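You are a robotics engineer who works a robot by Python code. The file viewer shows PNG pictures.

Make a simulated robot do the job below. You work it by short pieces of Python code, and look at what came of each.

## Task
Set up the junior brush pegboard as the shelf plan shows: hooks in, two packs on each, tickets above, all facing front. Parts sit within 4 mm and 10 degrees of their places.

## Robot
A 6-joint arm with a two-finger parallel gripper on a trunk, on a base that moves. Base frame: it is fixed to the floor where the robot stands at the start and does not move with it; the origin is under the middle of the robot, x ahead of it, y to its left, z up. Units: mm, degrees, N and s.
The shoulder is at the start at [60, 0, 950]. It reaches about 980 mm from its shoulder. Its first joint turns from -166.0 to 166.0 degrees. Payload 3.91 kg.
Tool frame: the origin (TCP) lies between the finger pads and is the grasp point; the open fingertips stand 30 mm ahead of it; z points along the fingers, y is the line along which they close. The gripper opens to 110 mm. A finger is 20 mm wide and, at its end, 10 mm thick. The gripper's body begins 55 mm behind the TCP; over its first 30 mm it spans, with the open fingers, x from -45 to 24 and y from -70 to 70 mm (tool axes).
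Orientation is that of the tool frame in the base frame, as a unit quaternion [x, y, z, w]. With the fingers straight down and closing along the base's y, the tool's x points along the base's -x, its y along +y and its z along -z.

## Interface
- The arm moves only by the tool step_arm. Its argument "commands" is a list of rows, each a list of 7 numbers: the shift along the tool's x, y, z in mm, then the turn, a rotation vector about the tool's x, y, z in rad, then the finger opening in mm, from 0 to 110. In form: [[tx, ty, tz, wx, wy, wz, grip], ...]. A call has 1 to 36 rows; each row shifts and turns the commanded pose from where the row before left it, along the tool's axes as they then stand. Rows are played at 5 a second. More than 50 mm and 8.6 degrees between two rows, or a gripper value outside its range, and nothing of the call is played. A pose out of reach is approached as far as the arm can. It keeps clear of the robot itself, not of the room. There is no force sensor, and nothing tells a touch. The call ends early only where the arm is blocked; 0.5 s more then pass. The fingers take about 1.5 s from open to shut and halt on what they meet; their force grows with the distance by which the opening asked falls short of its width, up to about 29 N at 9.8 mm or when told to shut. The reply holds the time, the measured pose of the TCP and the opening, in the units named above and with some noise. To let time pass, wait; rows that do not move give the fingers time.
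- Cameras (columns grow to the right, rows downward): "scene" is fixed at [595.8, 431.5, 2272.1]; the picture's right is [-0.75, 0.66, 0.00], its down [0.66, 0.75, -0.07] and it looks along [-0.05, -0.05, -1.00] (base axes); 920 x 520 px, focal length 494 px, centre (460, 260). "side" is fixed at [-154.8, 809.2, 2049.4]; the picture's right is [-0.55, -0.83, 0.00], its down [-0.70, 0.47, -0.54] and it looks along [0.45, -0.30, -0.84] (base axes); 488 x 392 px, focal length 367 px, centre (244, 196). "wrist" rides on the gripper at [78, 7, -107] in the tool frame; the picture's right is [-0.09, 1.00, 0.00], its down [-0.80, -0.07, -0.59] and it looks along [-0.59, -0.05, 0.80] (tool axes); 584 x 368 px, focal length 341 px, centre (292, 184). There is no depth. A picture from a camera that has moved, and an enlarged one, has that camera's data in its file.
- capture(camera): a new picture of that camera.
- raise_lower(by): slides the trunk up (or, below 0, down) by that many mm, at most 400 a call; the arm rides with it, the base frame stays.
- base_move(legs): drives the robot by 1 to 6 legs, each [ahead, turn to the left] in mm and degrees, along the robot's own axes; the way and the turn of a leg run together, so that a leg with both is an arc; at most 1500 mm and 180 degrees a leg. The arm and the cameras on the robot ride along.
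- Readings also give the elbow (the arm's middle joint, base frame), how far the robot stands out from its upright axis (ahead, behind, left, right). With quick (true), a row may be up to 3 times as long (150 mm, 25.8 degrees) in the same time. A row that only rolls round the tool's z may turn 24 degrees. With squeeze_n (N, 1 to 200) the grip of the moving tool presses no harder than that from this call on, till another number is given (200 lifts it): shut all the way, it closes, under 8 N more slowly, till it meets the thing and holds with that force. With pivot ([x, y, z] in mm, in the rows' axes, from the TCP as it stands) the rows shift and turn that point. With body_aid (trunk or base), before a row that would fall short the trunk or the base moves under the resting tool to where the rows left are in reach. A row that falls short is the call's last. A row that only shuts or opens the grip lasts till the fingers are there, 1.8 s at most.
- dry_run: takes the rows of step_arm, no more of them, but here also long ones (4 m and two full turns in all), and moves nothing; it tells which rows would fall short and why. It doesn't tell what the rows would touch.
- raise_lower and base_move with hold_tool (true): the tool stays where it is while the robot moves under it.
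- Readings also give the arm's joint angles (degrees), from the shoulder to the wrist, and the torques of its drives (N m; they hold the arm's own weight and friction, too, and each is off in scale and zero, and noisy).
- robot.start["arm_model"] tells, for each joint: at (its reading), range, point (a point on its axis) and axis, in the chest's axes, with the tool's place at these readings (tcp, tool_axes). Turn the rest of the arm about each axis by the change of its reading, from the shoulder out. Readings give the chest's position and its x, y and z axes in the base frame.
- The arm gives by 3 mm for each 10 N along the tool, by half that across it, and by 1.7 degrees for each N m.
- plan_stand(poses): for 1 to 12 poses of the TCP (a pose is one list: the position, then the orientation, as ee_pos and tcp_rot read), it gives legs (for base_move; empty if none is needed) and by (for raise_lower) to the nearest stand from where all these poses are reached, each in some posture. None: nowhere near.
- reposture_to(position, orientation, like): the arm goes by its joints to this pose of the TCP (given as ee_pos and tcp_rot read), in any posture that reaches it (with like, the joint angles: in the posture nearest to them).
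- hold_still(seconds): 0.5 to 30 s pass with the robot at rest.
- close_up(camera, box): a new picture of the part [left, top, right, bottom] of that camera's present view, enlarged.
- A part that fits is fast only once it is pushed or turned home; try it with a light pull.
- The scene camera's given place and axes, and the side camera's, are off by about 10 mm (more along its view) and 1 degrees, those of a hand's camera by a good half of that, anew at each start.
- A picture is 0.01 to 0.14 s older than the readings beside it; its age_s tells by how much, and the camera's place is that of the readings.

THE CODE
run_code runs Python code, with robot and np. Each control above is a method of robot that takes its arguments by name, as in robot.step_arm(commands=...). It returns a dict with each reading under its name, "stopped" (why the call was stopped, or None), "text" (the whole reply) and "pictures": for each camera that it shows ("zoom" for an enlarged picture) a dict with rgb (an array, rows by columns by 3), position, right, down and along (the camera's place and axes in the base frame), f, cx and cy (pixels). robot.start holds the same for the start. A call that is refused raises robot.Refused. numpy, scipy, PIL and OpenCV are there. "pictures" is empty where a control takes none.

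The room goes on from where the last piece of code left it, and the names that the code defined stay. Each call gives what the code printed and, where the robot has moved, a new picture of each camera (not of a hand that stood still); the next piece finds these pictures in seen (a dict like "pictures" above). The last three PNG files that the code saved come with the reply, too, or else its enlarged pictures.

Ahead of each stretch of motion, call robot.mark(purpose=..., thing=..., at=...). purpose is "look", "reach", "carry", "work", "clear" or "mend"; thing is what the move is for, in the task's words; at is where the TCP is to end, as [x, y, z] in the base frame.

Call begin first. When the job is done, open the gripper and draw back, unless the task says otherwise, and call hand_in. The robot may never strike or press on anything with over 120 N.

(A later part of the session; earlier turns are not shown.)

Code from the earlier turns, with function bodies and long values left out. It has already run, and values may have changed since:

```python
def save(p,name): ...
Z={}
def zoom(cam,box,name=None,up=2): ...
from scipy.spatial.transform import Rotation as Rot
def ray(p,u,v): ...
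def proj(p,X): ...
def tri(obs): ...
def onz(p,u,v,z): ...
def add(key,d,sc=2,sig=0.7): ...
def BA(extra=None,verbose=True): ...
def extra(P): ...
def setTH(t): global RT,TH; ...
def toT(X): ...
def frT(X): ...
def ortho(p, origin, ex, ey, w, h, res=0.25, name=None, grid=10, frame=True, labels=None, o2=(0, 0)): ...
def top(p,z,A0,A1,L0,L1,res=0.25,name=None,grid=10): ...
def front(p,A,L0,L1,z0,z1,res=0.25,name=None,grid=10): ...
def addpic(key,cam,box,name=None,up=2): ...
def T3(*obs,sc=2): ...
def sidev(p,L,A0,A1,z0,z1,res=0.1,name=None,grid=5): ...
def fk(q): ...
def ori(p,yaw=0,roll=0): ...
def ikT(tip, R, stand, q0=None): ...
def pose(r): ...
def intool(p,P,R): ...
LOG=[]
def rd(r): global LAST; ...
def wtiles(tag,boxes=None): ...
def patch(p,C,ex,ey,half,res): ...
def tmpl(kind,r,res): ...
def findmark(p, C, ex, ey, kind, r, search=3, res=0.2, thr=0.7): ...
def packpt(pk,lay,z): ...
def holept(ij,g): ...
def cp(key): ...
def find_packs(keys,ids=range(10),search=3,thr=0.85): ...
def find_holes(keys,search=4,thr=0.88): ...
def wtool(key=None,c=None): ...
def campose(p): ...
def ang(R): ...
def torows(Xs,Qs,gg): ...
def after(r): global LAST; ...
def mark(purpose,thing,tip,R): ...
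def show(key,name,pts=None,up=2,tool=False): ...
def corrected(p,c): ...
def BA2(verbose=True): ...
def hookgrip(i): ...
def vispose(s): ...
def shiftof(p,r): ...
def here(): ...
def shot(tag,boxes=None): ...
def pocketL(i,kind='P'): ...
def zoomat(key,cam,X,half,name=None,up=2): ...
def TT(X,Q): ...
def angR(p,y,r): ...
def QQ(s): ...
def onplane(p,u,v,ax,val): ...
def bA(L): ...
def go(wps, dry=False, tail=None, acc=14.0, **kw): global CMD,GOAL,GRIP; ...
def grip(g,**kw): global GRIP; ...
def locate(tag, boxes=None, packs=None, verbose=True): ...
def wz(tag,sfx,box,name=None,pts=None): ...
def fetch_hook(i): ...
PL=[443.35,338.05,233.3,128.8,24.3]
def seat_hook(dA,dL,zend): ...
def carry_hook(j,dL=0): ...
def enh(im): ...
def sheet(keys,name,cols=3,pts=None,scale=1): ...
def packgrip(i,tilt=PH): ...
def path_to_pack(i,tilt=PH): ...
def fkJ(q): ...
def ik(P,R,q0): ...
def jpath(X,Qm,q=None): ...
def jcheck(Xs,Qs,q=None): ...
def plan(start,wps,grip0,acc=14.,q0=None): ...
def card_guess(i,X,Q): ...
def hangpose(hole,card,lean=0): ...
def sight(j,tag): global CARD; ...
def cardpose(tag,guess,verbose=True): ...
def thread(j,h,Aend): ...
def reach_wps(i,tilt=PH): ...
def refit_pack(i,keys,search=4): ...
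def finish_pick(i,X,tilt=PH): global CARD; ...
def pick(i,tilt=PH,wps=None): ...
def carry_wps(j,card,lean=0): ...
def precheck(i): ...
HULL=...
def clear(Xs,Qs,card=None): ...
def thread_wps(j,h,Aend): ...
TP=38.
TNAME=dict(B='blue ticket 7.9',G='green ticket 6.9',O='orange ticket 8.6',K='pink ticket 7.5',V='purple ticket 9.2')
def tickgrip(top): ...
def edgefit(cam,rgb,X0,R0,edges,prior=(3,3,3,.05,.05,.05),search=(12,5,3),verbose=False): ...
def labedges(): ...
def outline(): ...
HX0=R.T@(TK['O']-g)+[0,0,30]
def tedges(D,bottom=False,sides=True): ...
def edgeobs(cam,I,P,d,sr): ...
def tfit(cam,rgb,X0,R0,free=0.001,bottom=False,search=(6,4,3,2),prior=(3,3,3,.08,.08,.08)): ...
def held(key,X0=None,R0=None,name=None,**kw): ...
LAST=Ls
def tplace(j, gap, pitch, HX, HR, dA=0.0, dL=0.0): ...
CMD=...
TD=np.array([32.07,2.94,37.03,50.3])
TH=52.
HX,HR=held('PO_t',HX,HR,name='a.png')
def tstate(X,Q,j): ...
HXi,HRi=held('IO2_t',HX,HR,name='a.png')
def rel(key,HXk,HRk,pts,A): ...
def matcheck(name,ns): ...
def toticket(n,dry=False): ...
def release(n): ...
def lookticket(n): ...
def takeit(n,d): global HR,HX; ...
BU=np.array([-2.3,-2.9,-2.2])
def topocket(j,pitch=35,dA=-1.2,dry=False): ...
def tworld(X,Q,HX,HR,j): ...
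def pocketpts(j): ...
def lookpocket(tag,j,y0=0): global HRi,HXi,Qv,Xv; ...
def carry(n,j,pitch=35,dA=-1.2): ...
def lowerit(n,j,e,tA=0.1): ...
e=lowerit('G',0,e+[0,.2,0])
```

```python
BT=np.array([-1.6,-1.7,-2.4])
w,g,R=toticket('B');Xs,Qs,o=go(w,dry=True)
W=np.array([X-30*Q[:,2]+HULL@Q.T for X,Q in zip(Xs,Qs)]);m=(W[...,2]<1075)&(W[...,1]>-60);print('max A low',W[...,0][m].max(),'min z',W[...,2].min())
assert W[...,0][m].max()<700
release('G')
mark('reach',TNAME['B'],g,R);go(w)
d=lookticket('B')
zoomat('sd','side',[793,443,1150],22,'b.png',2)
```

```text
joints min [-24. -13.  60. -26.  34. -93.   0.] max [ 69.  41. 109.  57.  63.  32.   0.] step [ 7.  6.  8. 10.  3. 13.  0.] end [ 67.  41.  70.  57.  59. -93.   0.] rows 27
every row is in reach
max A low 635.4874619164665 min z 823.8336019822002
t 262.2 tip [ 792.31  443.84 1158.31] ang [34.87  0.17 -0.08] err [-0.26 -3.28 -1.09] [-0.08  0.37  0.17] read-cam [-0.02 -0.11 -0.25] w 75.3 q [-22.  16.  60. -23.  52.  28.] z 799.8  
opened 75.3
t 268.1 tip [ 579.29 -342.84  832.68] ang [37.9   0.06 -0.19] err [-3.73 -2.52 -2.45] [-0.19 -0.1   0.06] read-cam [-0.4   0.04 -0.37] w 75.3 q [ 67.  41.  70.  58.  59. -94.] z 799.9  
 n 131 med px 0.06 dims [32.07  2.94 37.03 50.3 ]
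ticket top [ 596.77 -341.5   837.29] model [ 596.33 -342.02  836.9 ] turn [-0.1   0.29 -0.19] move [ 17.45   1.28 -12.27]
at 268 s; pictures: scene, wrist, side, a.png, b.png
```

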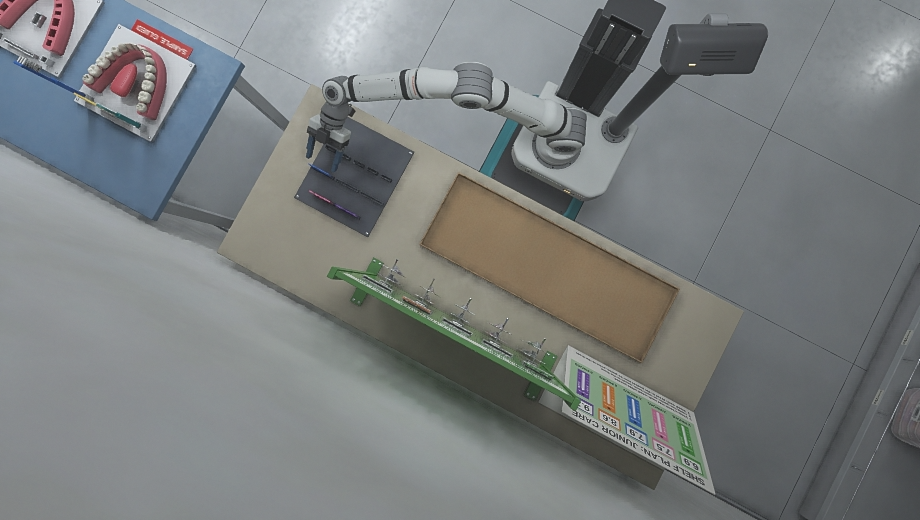

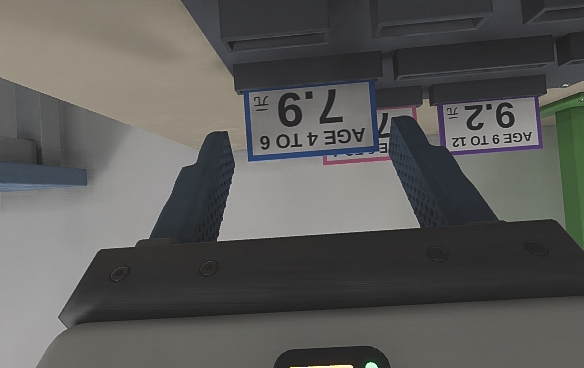

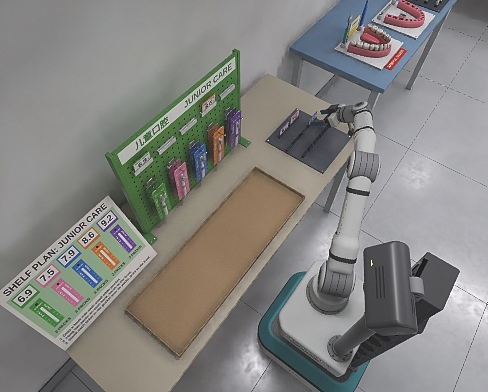

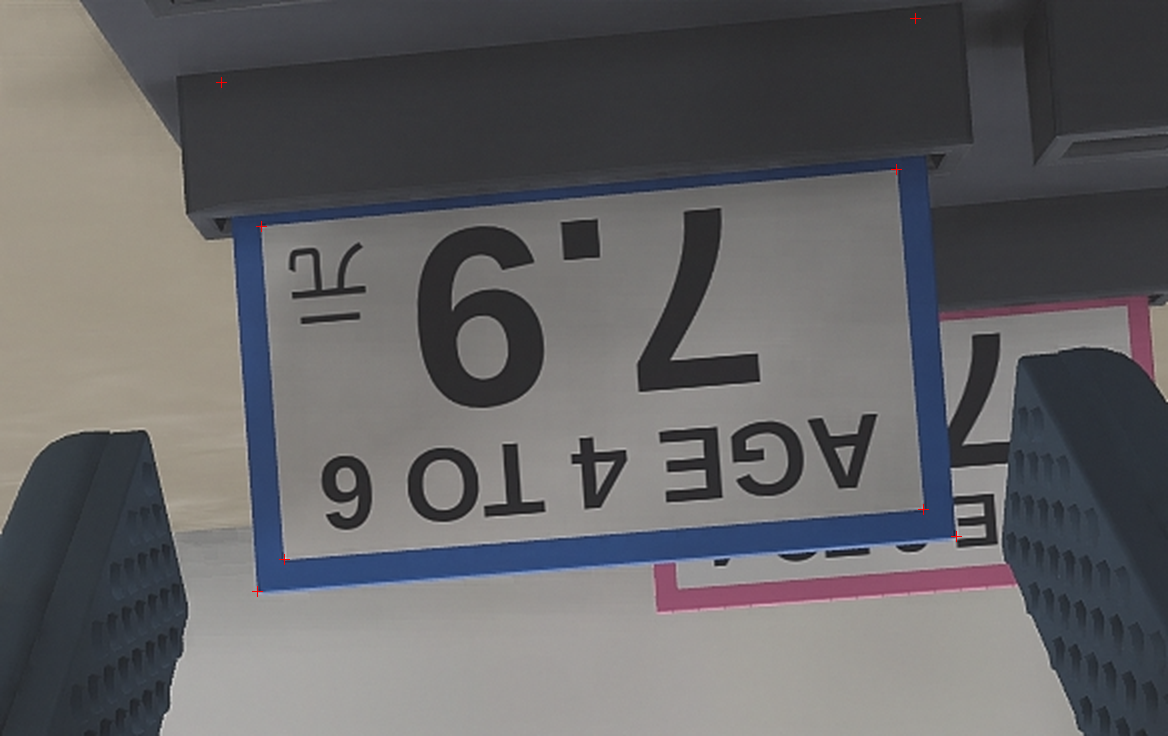

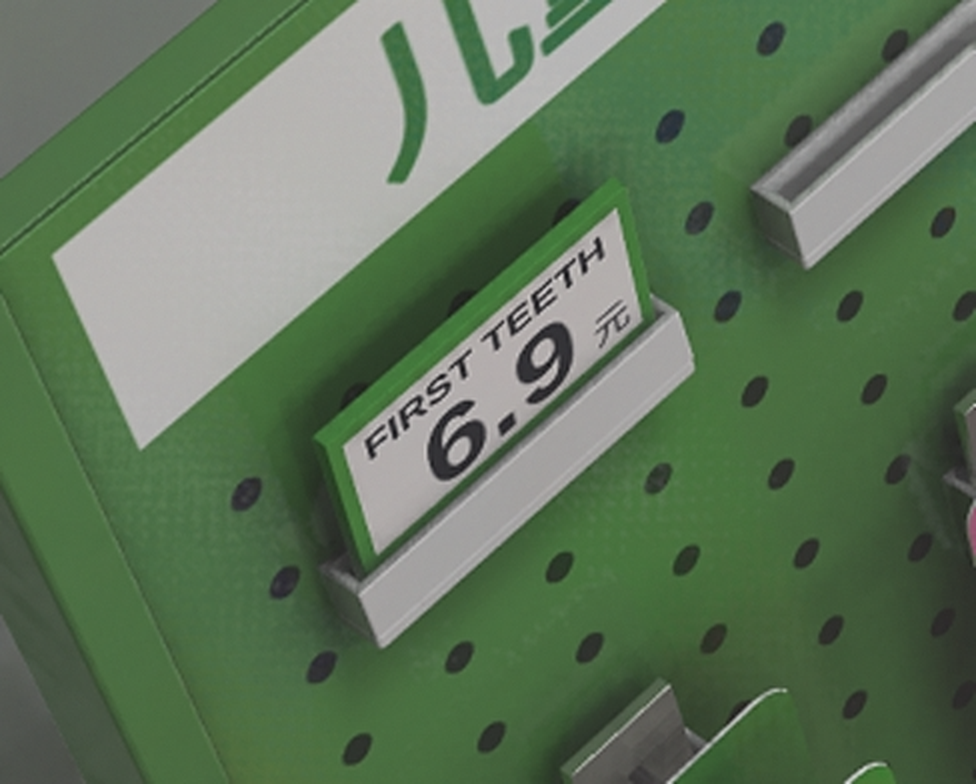

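```python
def standing(j,name=None):
    T=np.array([bA(PL[j])-5,PL[j]+.1,1124.])
    zoomat('sd','side',T+[0,0,25],18,None);zoomat('sc3','scene',T+[0,0,40],16,None)
    best=None
    for lean in(0,-3,-6):
        R0=Rot.from_euler('y',lean,degrees=True).as_matrix();X0=T+R0@[-1.5,0,TH]
        a,b=tfit(cp('sd'),Z['sd']['rgb'],frT(X0),RT@R0,search=(6,4,3),prior=(1,1,1,.05,.05,.02));a=toT(a);b=RT.T@b
        print(j,lean,'top mid',a+b@[1.5,0,0]-T,'bottom',a+b@[1.5,0,-TH]-T,np.degrees(Rot.from_matrix(b).as_rotvec()))
    if name:
        pts=[frT(T+[x,s*35,52]) for s in(-1,1) for x in(-6,-3,0,3)]+list(frT(pocketpts(j)))
        show('sc3',name,pts,up=2)
standing(3,'a.png');standing(0,'b.png')
```

```text
n 129 med px 1.91 dims [32.07  2.94 37.03 50.3 ]
3 0 top mid [-0.29 -1.15 50.62] bottom [ 0.06 -1.76 -1.38] [-0.67 -0.38  1.28]
 n 131 med px 0.81 dims [32.07  2.94 37.03 50.3 ]
3 -3 top mid [-23.93  18.44  80.62] bottom [-20.86  21.41  28.79] [ 3.23 -3.43  1.48]
 n 131 med px 0.25 dims [32.07  2.94 37.03 50.3 ]
3 -6 top mid [  5.98 -11.98  33.57] bottom [ 13.62 -13.61 -17.84] [-1.72 -8.47 -1.09]
 n 124 med px 0.74 dims [32.07  2.94 37.03 50.3 ]
0 0 top mid [ 32.02 -17.12   6.28] bottom [ 31.3  -18.62 -45.69] [-1.67  0.78 -1.25]
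 n 128 med px 0.27 dims [32.07  2.94 37.03 50.3 ]
0 -3 top mid [-16.77   5.26  70.47] bottom [-14.69   7.74  18.57] [ 2.69 -2.33  1.74]
 n 131 med px 0.18 dims [32.07  2.94 37.03 50.3 ]
0 -6 top mid [-0.54 -3.36 42.22] bottom [ 7.44 -4.66 -9.14] [-1.37 -8.83 -0.9 ]
at 268 s; pictures: a.png, b.png
```

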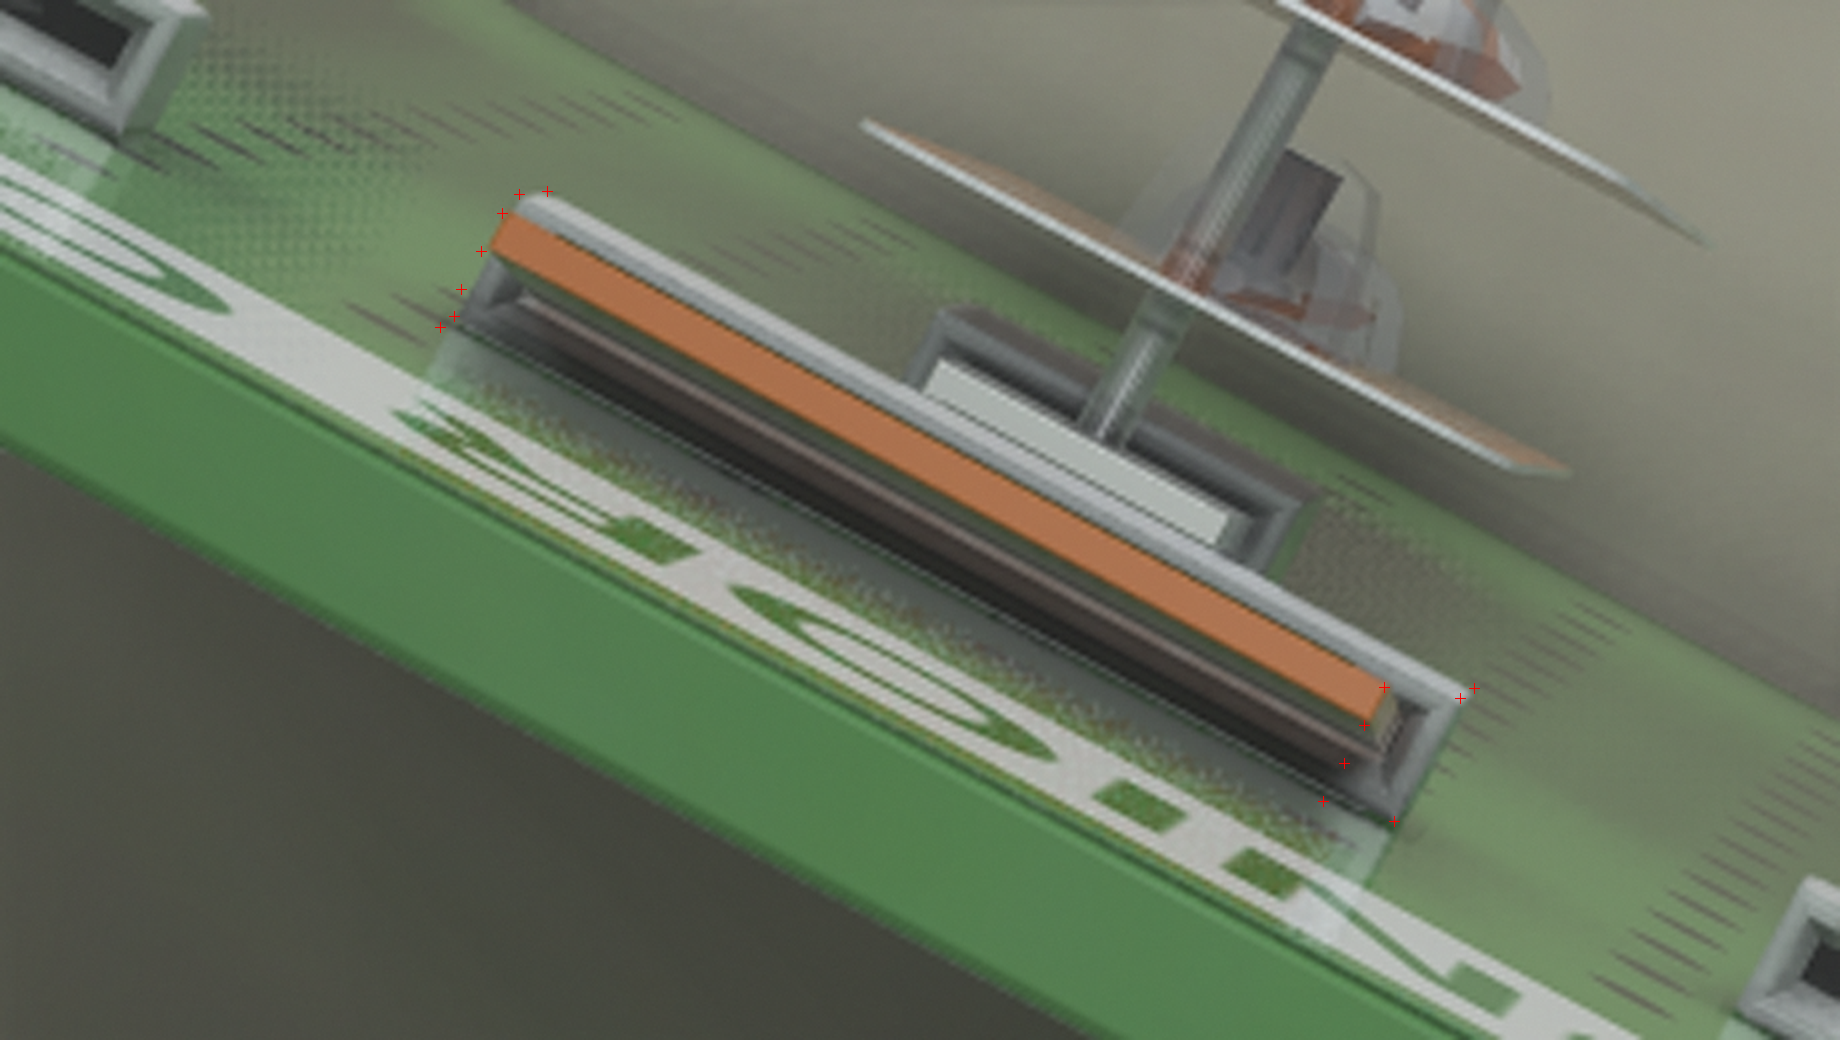

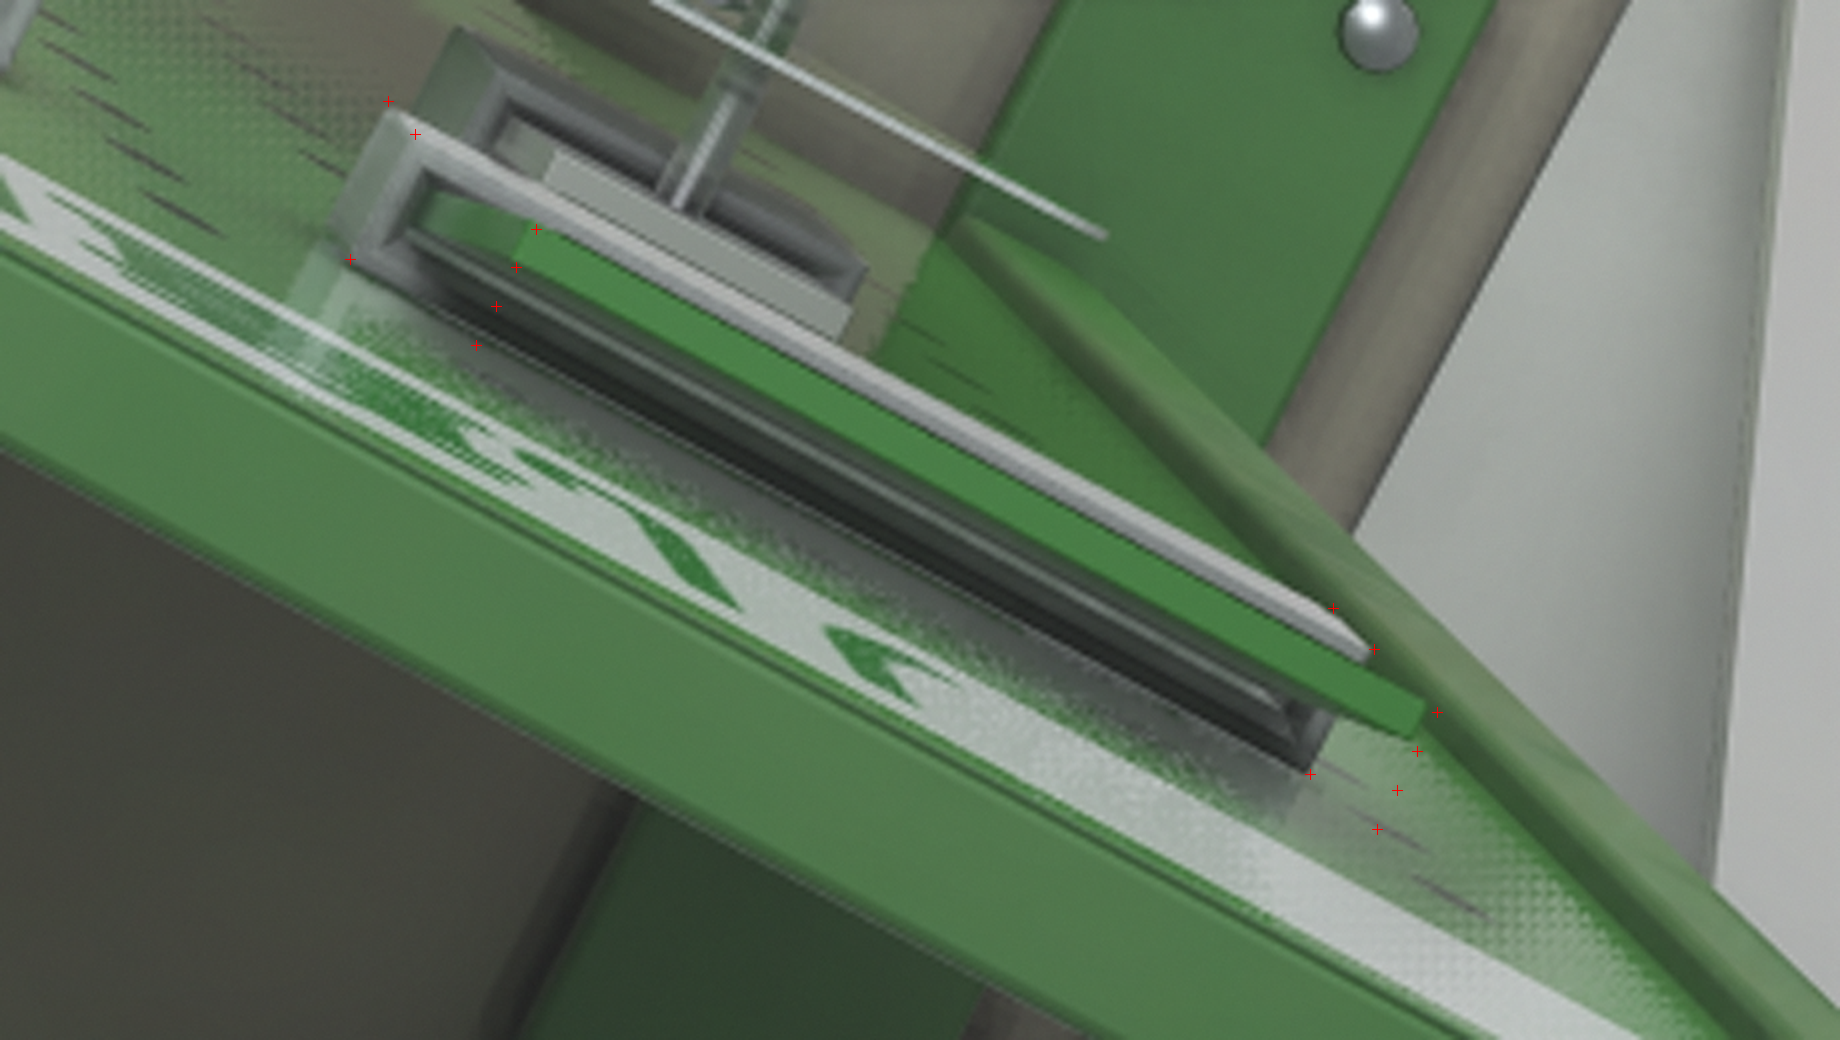

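```python
takeit('B',d+[-1.2,-.2,0])
def gripok():
    dv=ori(TP)@(HX-HX0);rv=np.degrees(Rot.from_matrix(ori(TP)@HR).as_rotvec())
    return 67<LAST['gripper_width']<71 and -1.0<dv[0]<2.2 and abs(dv[2])<2.5 and np.abs(rv).max()<1.5,dv
ok,dv=gripok();print(ok,dv)
if ok:
    BU=np.array([-1.5,-3.4,-1.5])
    e=carry('B',2,35 if dv[0]>.2 else 34.5,-1.5)
```

```text
t 268.9 tip [ 597.23 -342.89  821.75] ang [37.76  0.05 -0.11] err [-2.34 -3.32 -1.11] [-0.11 -0.24  0.05] read-cam [ 0.42  0.08 -0.55] w 75.3 q [ 66.  43.  69.  58.  58. -94.] z 799.9  
t 269.9 tip [ 597.34 -342.51  820.93] ang [38.38  0.05  0.03] err [-2.23 -2.94 -1.94] [0.03 0.38 0.05] read-cam [ 0.33 -0.29 -0.02] w 68.9 q [ 66.  43.  68.  57.  58. -93.] z 799.9  
 n 131 med px 0.06 dims [32.07  2.94 37.03 50.3 ]
GB_0 top rel. nominal (A,L,z at pitch 38) [ 1.11 -0.13 -0.68] turn [-0.05 -0.35 -0.22]
top in table [ 597.72 -342.64  837.12]
True [ 1.11 -0.13 -0.68]
t 275.9 tip [ 788.76  232.48 1178.02] ang [35.22 -0.22  0.06] err [-1.14 -4.4  -0.62] [ 0.06  0.22 -0.22] read-cam [-0.1  -0.48 -0.33] w 68.9 q [ 3. 11. 65.  3. 50. -3.] z 799.9  
PB marks 5 rms 0.16 shift [ 0.12 -1.44 -0.4  -0.    0.01 -0.02] tip [ 788.4   232.75 1176.59] [35.22 -0.21  0.04] minus cmd [-1.5  -4.13 -2.05]
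 n 131 med px 0.07 dims [32.07  2.94 37.03 50.3 ]
PB_t top rel. nominal (A,L,z at pitch 38) [ 1.08 -0.14 -0.75] turn [-0.01 -0.45 -0.17]
bottom, mouth level, top rel. slot floor centre
 [[-1.57 -0.7  16.88]
 [-2.3  -0.7  29.86]
 [-4.5  -0.71 68.8 ]] turn [ 0.02 -3.24 -0.38] finger to board 4.682980590165698
at 276 s; pictures: scene, wrist, side, a.png, b.png
```

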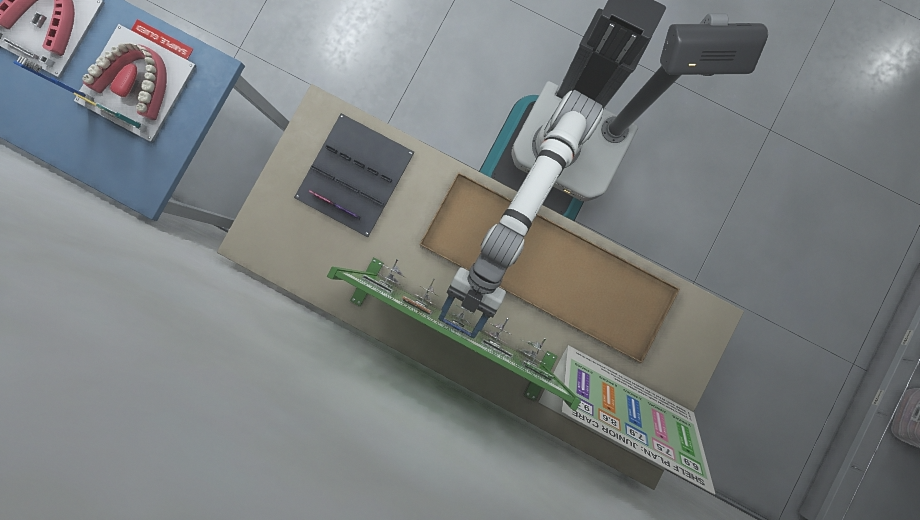

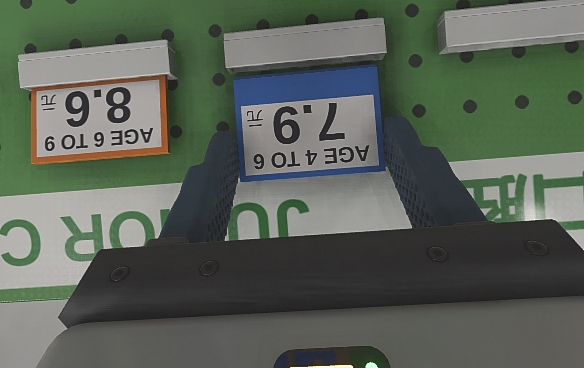

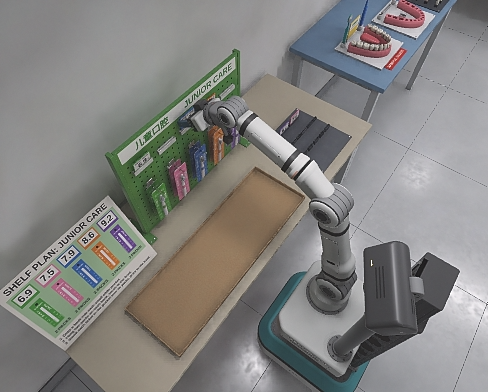

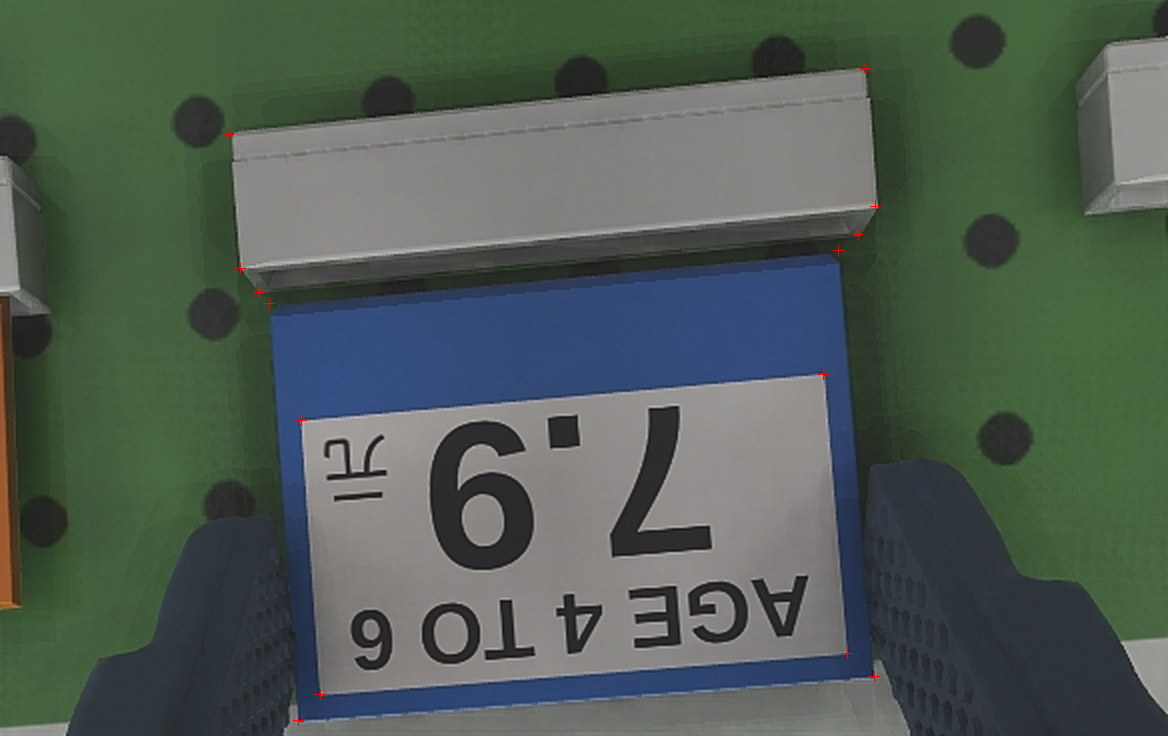

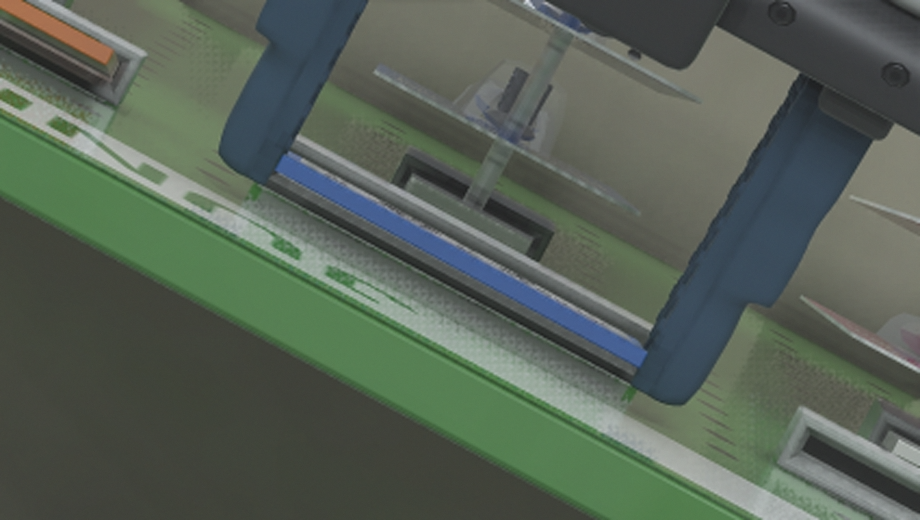

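```python
def neighbour(tag,j,name=None):
    T=np.array([bA(PL[j])-5,PL[j]+.1,1124.]);u,v=proj(cp(tag),frT(T+[-2,0,25]))
    x0=float(np.clip(u-105,0,584-210));y0=float(np.clip(v-66,0,368-132));k=wz(tag,'n%d'%j,[x0,y0,x0+210,y0+132])
    R0=Rot.from_euler('y',-5,degrees=True).as_matrix();X0=T+[.4,0,0]+R0@[-1.5,0,TH]
    a,b=tfit(cp(k),Z[k]['rgb'],frT(X0),RT@R0,search=(10,6,3,2));
    if name:show(k,name,list(a+outline()@b.T)+list(frT(pocketpts(j))))
    a=toT(a);b=RT.T@b
    print('ticket',j,'top',a+b@[1.5,0,0]-T-[0,0,52],'middle',a+b@[1.5,0,-26]-T-[0,0,26],'bottom',a+b@[1.5,0,-TH]-T,'turn',np.degrees(Rot.from_matrix(b).as_rotvec()))
neighbour('PB',3,'c.png')
e=lowerit('B',2,e+[0,-.15,0])
```

```text
n 131 med px 0.34 dims [32.07  2.94 37.03 50.3 ]
ticket 3 top [-7.47  1.05  0.2 ] middle [-4.79  1.28  0.34] bottom [-2.11  1.51  0.48] turn [ 0.45 -5.92  0.97]
t 277.4 tip [ 790.09  234.11 1160.72] ang [35.17 -0.13 -0.04] err [-1.48 -3.32 -0.04] [-0.04  0.17 -0.13] read-cam [ 0.06 -0.64 -0.22] w 68.9 q [ 3. 10. 69.  3. 46. -3.] z 799.9  
[[0.7, -15.48, -0.02, -9.64, 0.1, -0.92, -0.01], [1.53, -13.22, -0.02, -7.94, -0.13, -0.68, 0.0]]
IB marks 8 rms 0.16 shift [-0.15 -0.95 -0.49  0.01 -0.02  0.03] tip [ 789.61  234.03 1159.73] [35.17 -0.14 -0.01] minus cmd [-1.96 -3.4  -1.03]
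 n 131 med px 0.13 dims [32.07  2.94 37.03 50.3 ]
IB_t top rel. nominal (A,L,z at pitch 38) [ 1.24 -0.12 -0.68] turn [-0.04  0.13 -0.25]
bottom, mouth level, top rel. slot floor centre
 [[-0.7   0.56  0.05]
 [-1.31  0.57 13.04]
 [-3.15  0.6  52.  ]] turn [-0.04 -2.7  -0.39] finger to board 3.486892759149441
at 277 s; pictures: scene, wrist, side, c.png, a.png, b.png
```

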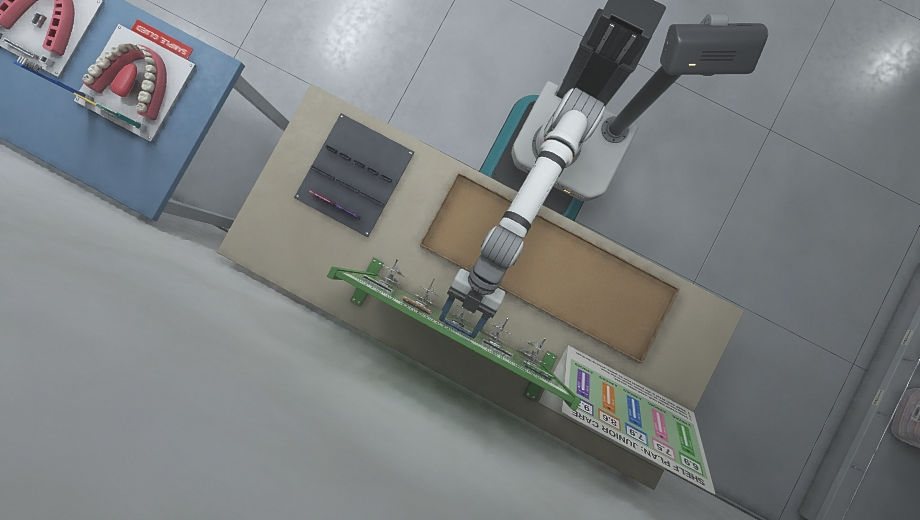

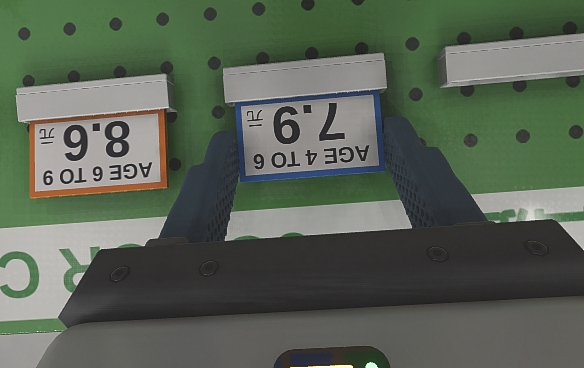

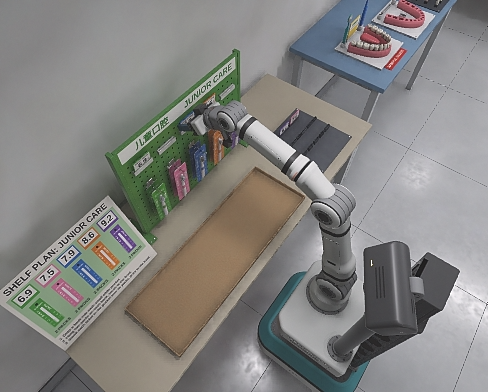

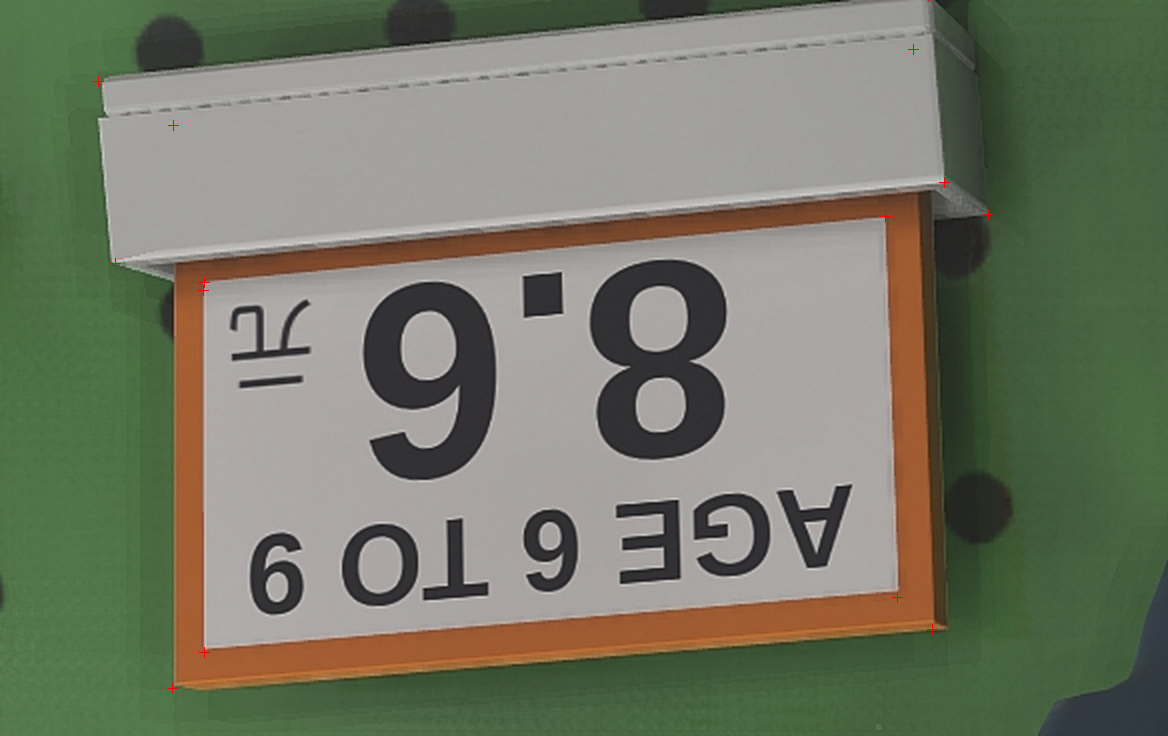

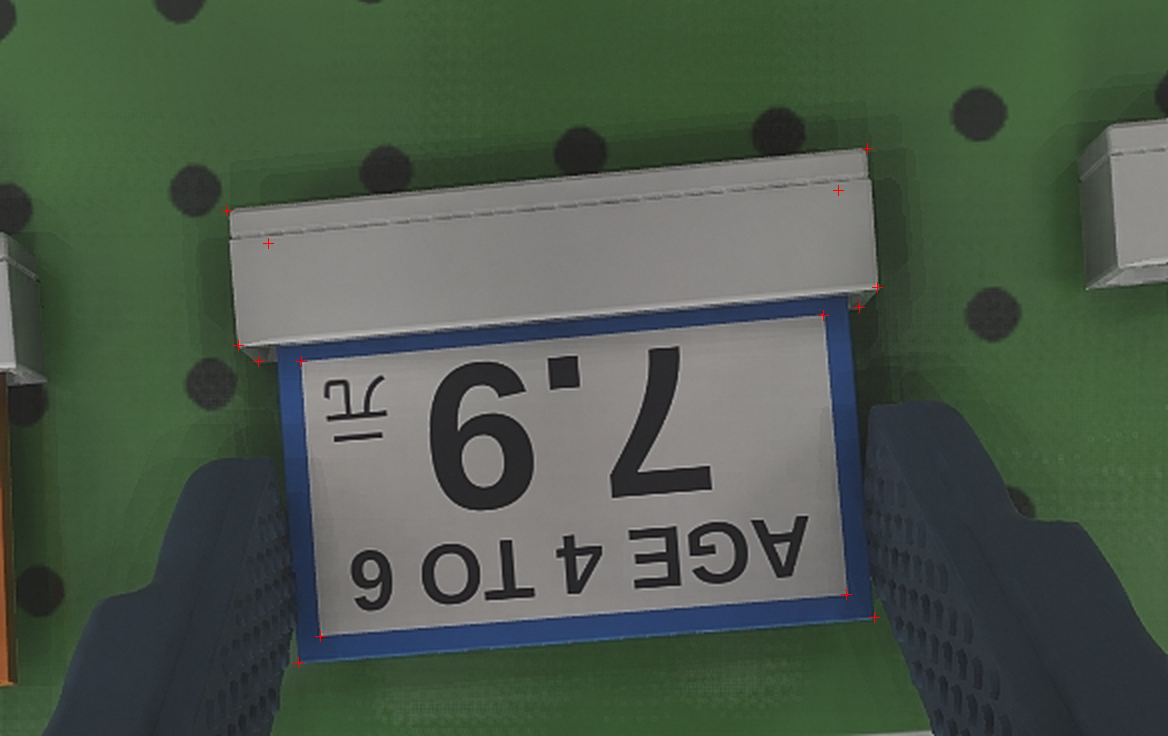

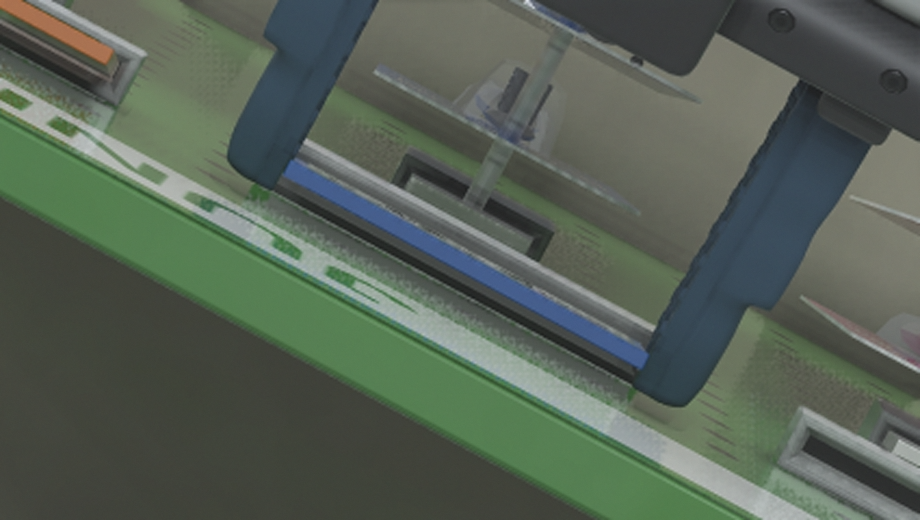

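```python
def labedges():
    w,t,b,h=TD
    return [((0,-29,-t),(0,29,-t),30),((0,-29,-b),(0,29,-b),30),((0,w,-5),(0,w,-35),25),((0,-w,-5),(0,-w,-35),25)]
def neighbour(tag,j,name=None):
    T=np.array([bA(PL[j])-5,PL[j]+.1,1124.]);u,v=proj(cp(tag),frT(T+[-2,0,25]));k=tag+'_n%d'%j
    x0=float(np.clip(u-105,0,584-210));y0=float(np.clip(v-66,0,368-132))
    if k not in Z:wz(tag,'n%d'%j,[x0,y0,x0+210,y0+132])
    R0=Rot.from_euler('y',-5,degrees=True).as_matrix();X0=T+[.4,0,0]+R0@[-1.5,0,TH]
    a,b=edgefit(cp(k),Z[k]['rgb'],frT(X0),RT@R0,labedges(),search=(8,5,3,2),verbose=True)
    if name:show(k,name,list(a+outline()@b.T)+list(frT(pocketpts(j))))
    a=toT(a);b=RT.T@b
    print('ticket',j,'top',a+b@[1.5,0,0]-T-[0,0,52],'middle',a+b@[1.5,0,-26]-T-[0,0,26],'bottom',a+b@[1.5,0,-TH]-T,'turn',np.degrees(Rot.from_matrix(b).as_rotvec()))
neighbour('PB',3);neighbour('IB',3,'c.png')
matcheck('a.png','VK')
```

```text
n 110 med px 0.034593065693816906
ticket 3 top [-5.52 -0.02 -0.52] middle [-2.67  0.01 -0.37] bottom [ 0.18  0.03 -0.21] turn [ 0.06 -6.29 -0.12]
n 110 med px 0.03537735976759935
ticket 3 top [-5.58 -0.11 -0.26] middle [-2.73 -0.11 -0.1 ] bottom [ 0.12 -0.11  0.06] turn [-0.   -6.3  -0.07]
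at 277 s; pictures: c.png, a.png
```

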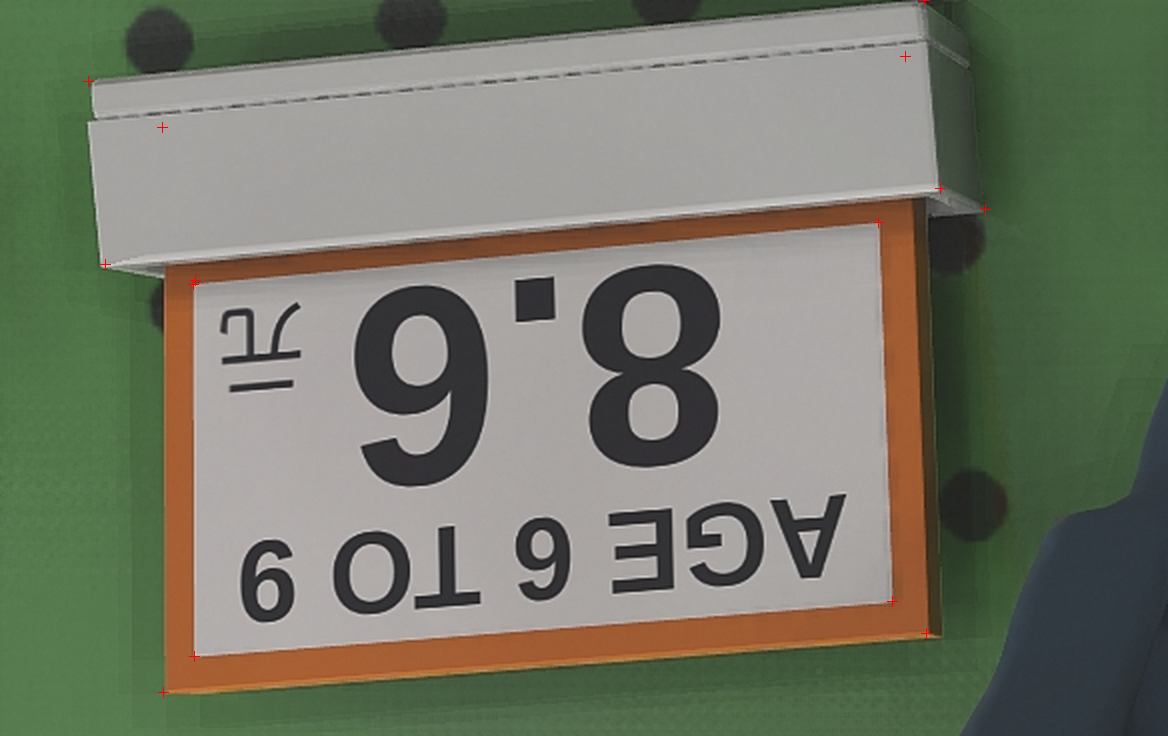

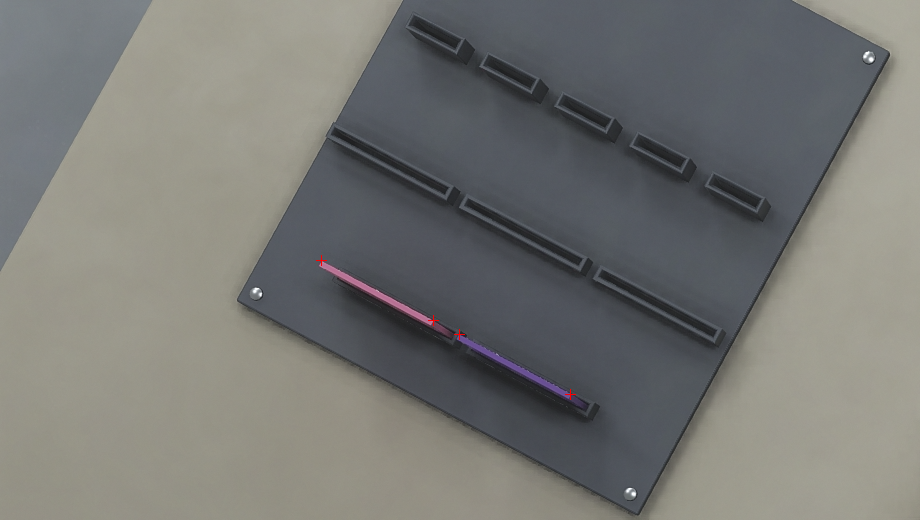

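```python
BT=np.array([-2.3,-2.4,-2.2])
w,g,R=toticket('K');Xs,Qs,o=go(w,dry=True)
W=np.array([X-30*Q[:,2]+HULL@Q.T for X,Q in zip(Xs,Qs)]);m=(W[...,2]<1075)&(W[...,1]>-60);print('max A low',W[...,0][m].max(),'min z',W[...,2].min())
H=g-30*R[:,2]+HULL@R.T;i=np.argsort(H[:,2])[:16];print(np.c_[HULL[i],H[i]].round(0))
print(Xs.round(0).astype(int).tolist())
zoomat('sd','side',[700,233,1160],60,'b.png',2)
```

```text
joints min [  3.  -6.  68.   2.  42. -90.   0.] max [61. 40. 97. 58. 57. -3.  0.] step [6. 5. 7. 7. 2. 9. 0.] end [ 59.  40.  71.  58.  53. -90.   0.] rows 21
every row is in reach
max A low 659.2082598739538 min z 823.6336019822003
[[ 112.   25.  -95.  500. -274.  809.]
 [ 112.  -25.  -95.  500. -324.  809.]
 [  10.   27.   30.  661. -272.  813.]
 [  10.  -27.   30.  661. -326.  813.]
 [ -10.  -27.   30.  673. -326.  828.]
 [ -10.   27.   30.  673. -272.  828.]
 [ 112.  -25. -145.  460. -324.  840.]
 [ 112.   25. -145.  460. -274.  840.]
 [  62.  -25.  -95.  531. -324.  849.]
 [  62.   25.  -95.  531. -274.  849.]
 [  24.   70.  -55.  585. -229.  854.]
 [  24.  -70.  -55.  585. -369.  854.]
 [  62.  -25. -145.  491. -324.  879.]
 [  62.   25. -145.  491. -274.  879.]
 [  24.   70. -110.  542. -229.  888.]
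 [  24.  -70. -110.  542. -369.  888.]]
[[792, 237, 1161], [781, 237, 1163], [757, 234, 1164], [722, 224, 1160], [690, 201, 1150], [675, 167, 1132], [669, 130, 1114], [664, 94, 1095], [659, 57, 1077], [653, 21, 1058], [648, -16, 1040], [643, -52, 1021], [637, -89, 1003], [632, -125, 984], [626, -162, 966], [621, -198, 947], [616, -234, 929], [613, -269, 908], [621, -290, 883], [635, -296, 859], [648, -297, 842], [654, -297, 835]]
at 277 s; pictures: scene, wrist, side, b.png
```

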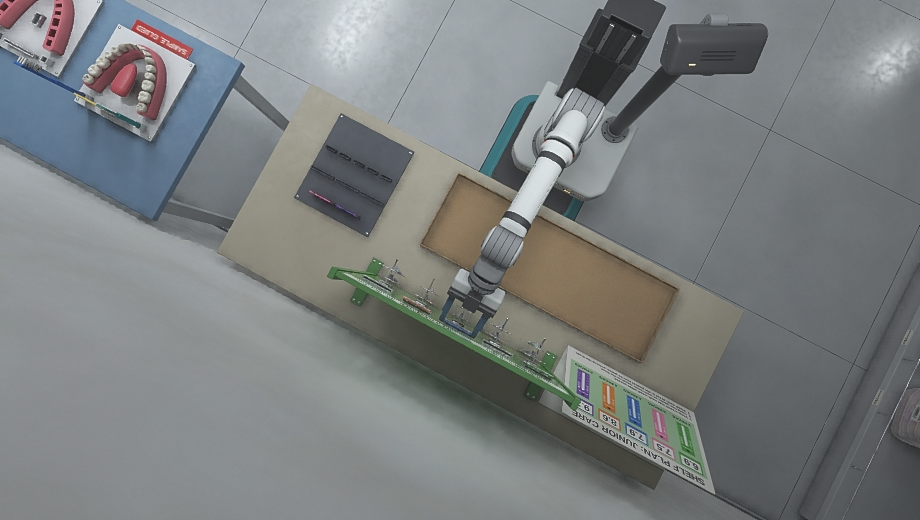

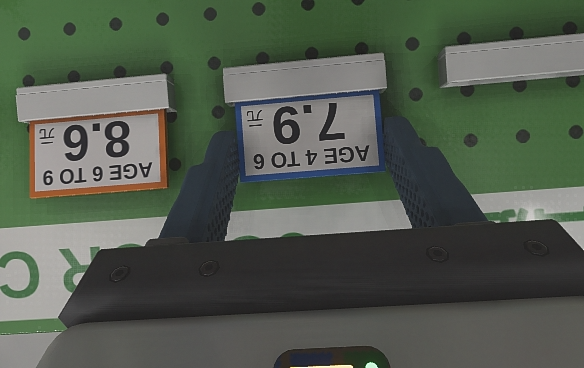

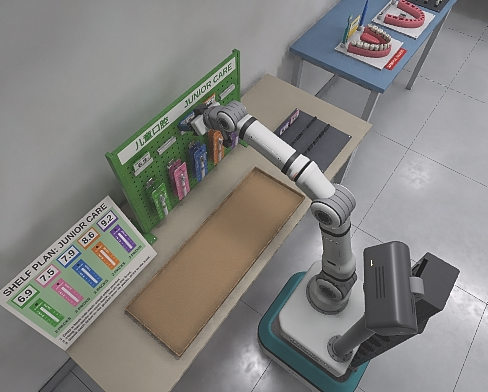

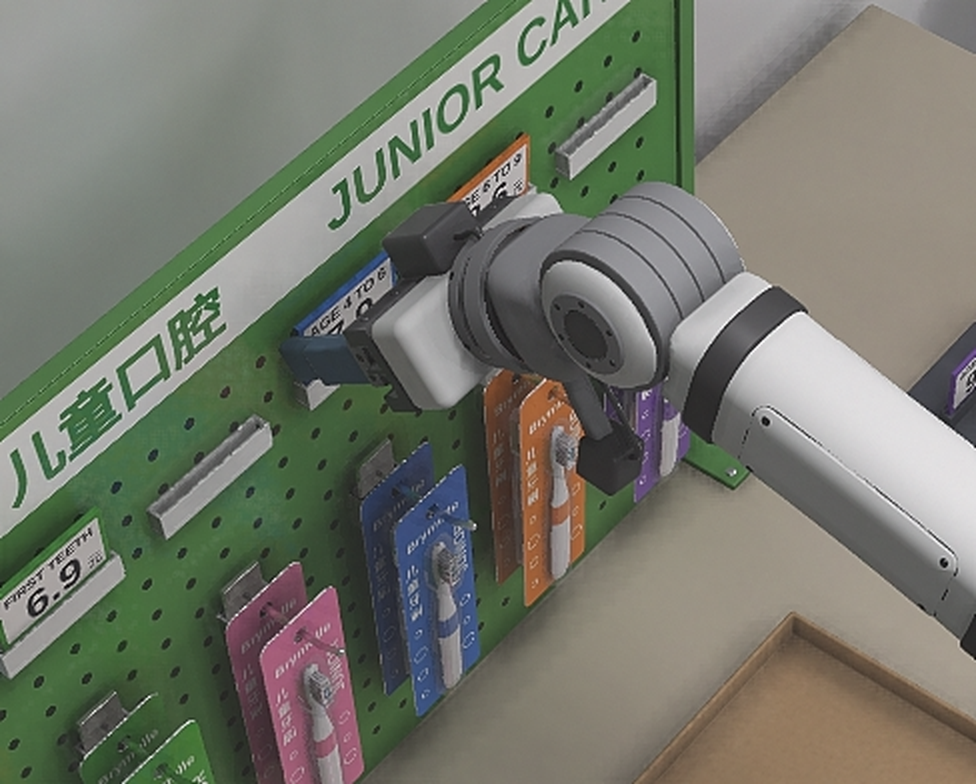

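```python
release('B')
mark('reach',TNAME['K'],g,R);go(w)
d=lookticket('K')
zoomat('sd','side',[793,233,1130],50,'b.png',2)
```

```text
t 278.2 tip [ 791.01  232.97 1158.81] ang [35.12 -0.18  0.  ] err [-0.55 -4.46 -1.94] [ 0.    0.12 -0.18] read-cam [ 0.05 -0.39  0.19] w 75.2 q [ 3. 10. 69.  3. 46. -3.] z 799.9  
opened 75.2
t 282.8 tip [ 652.7  -299.86  833.72] ang [37.98  0.17 -0.08] err [-1.05 -3.09 -1.21] [-0.08 -0.02  0.17] read-cam [0.53 0.1  0.12] w 75.2 q [ 60.  40.  71.  58.  53. -90.] z 799.9  
 n 131 med px 0.05 dims [32.07  2.94 37.03 50.3 ]
ticket top [ 667.67 -299.41  837.8 ] model [ 666.37 -299.17  836.9 ] turn [ 0.02 -0.09 -0.02] move [ 14.92   0.42 -12.79]
at 283 s; pictures: scene, wrist, side, a.png, b.png
```

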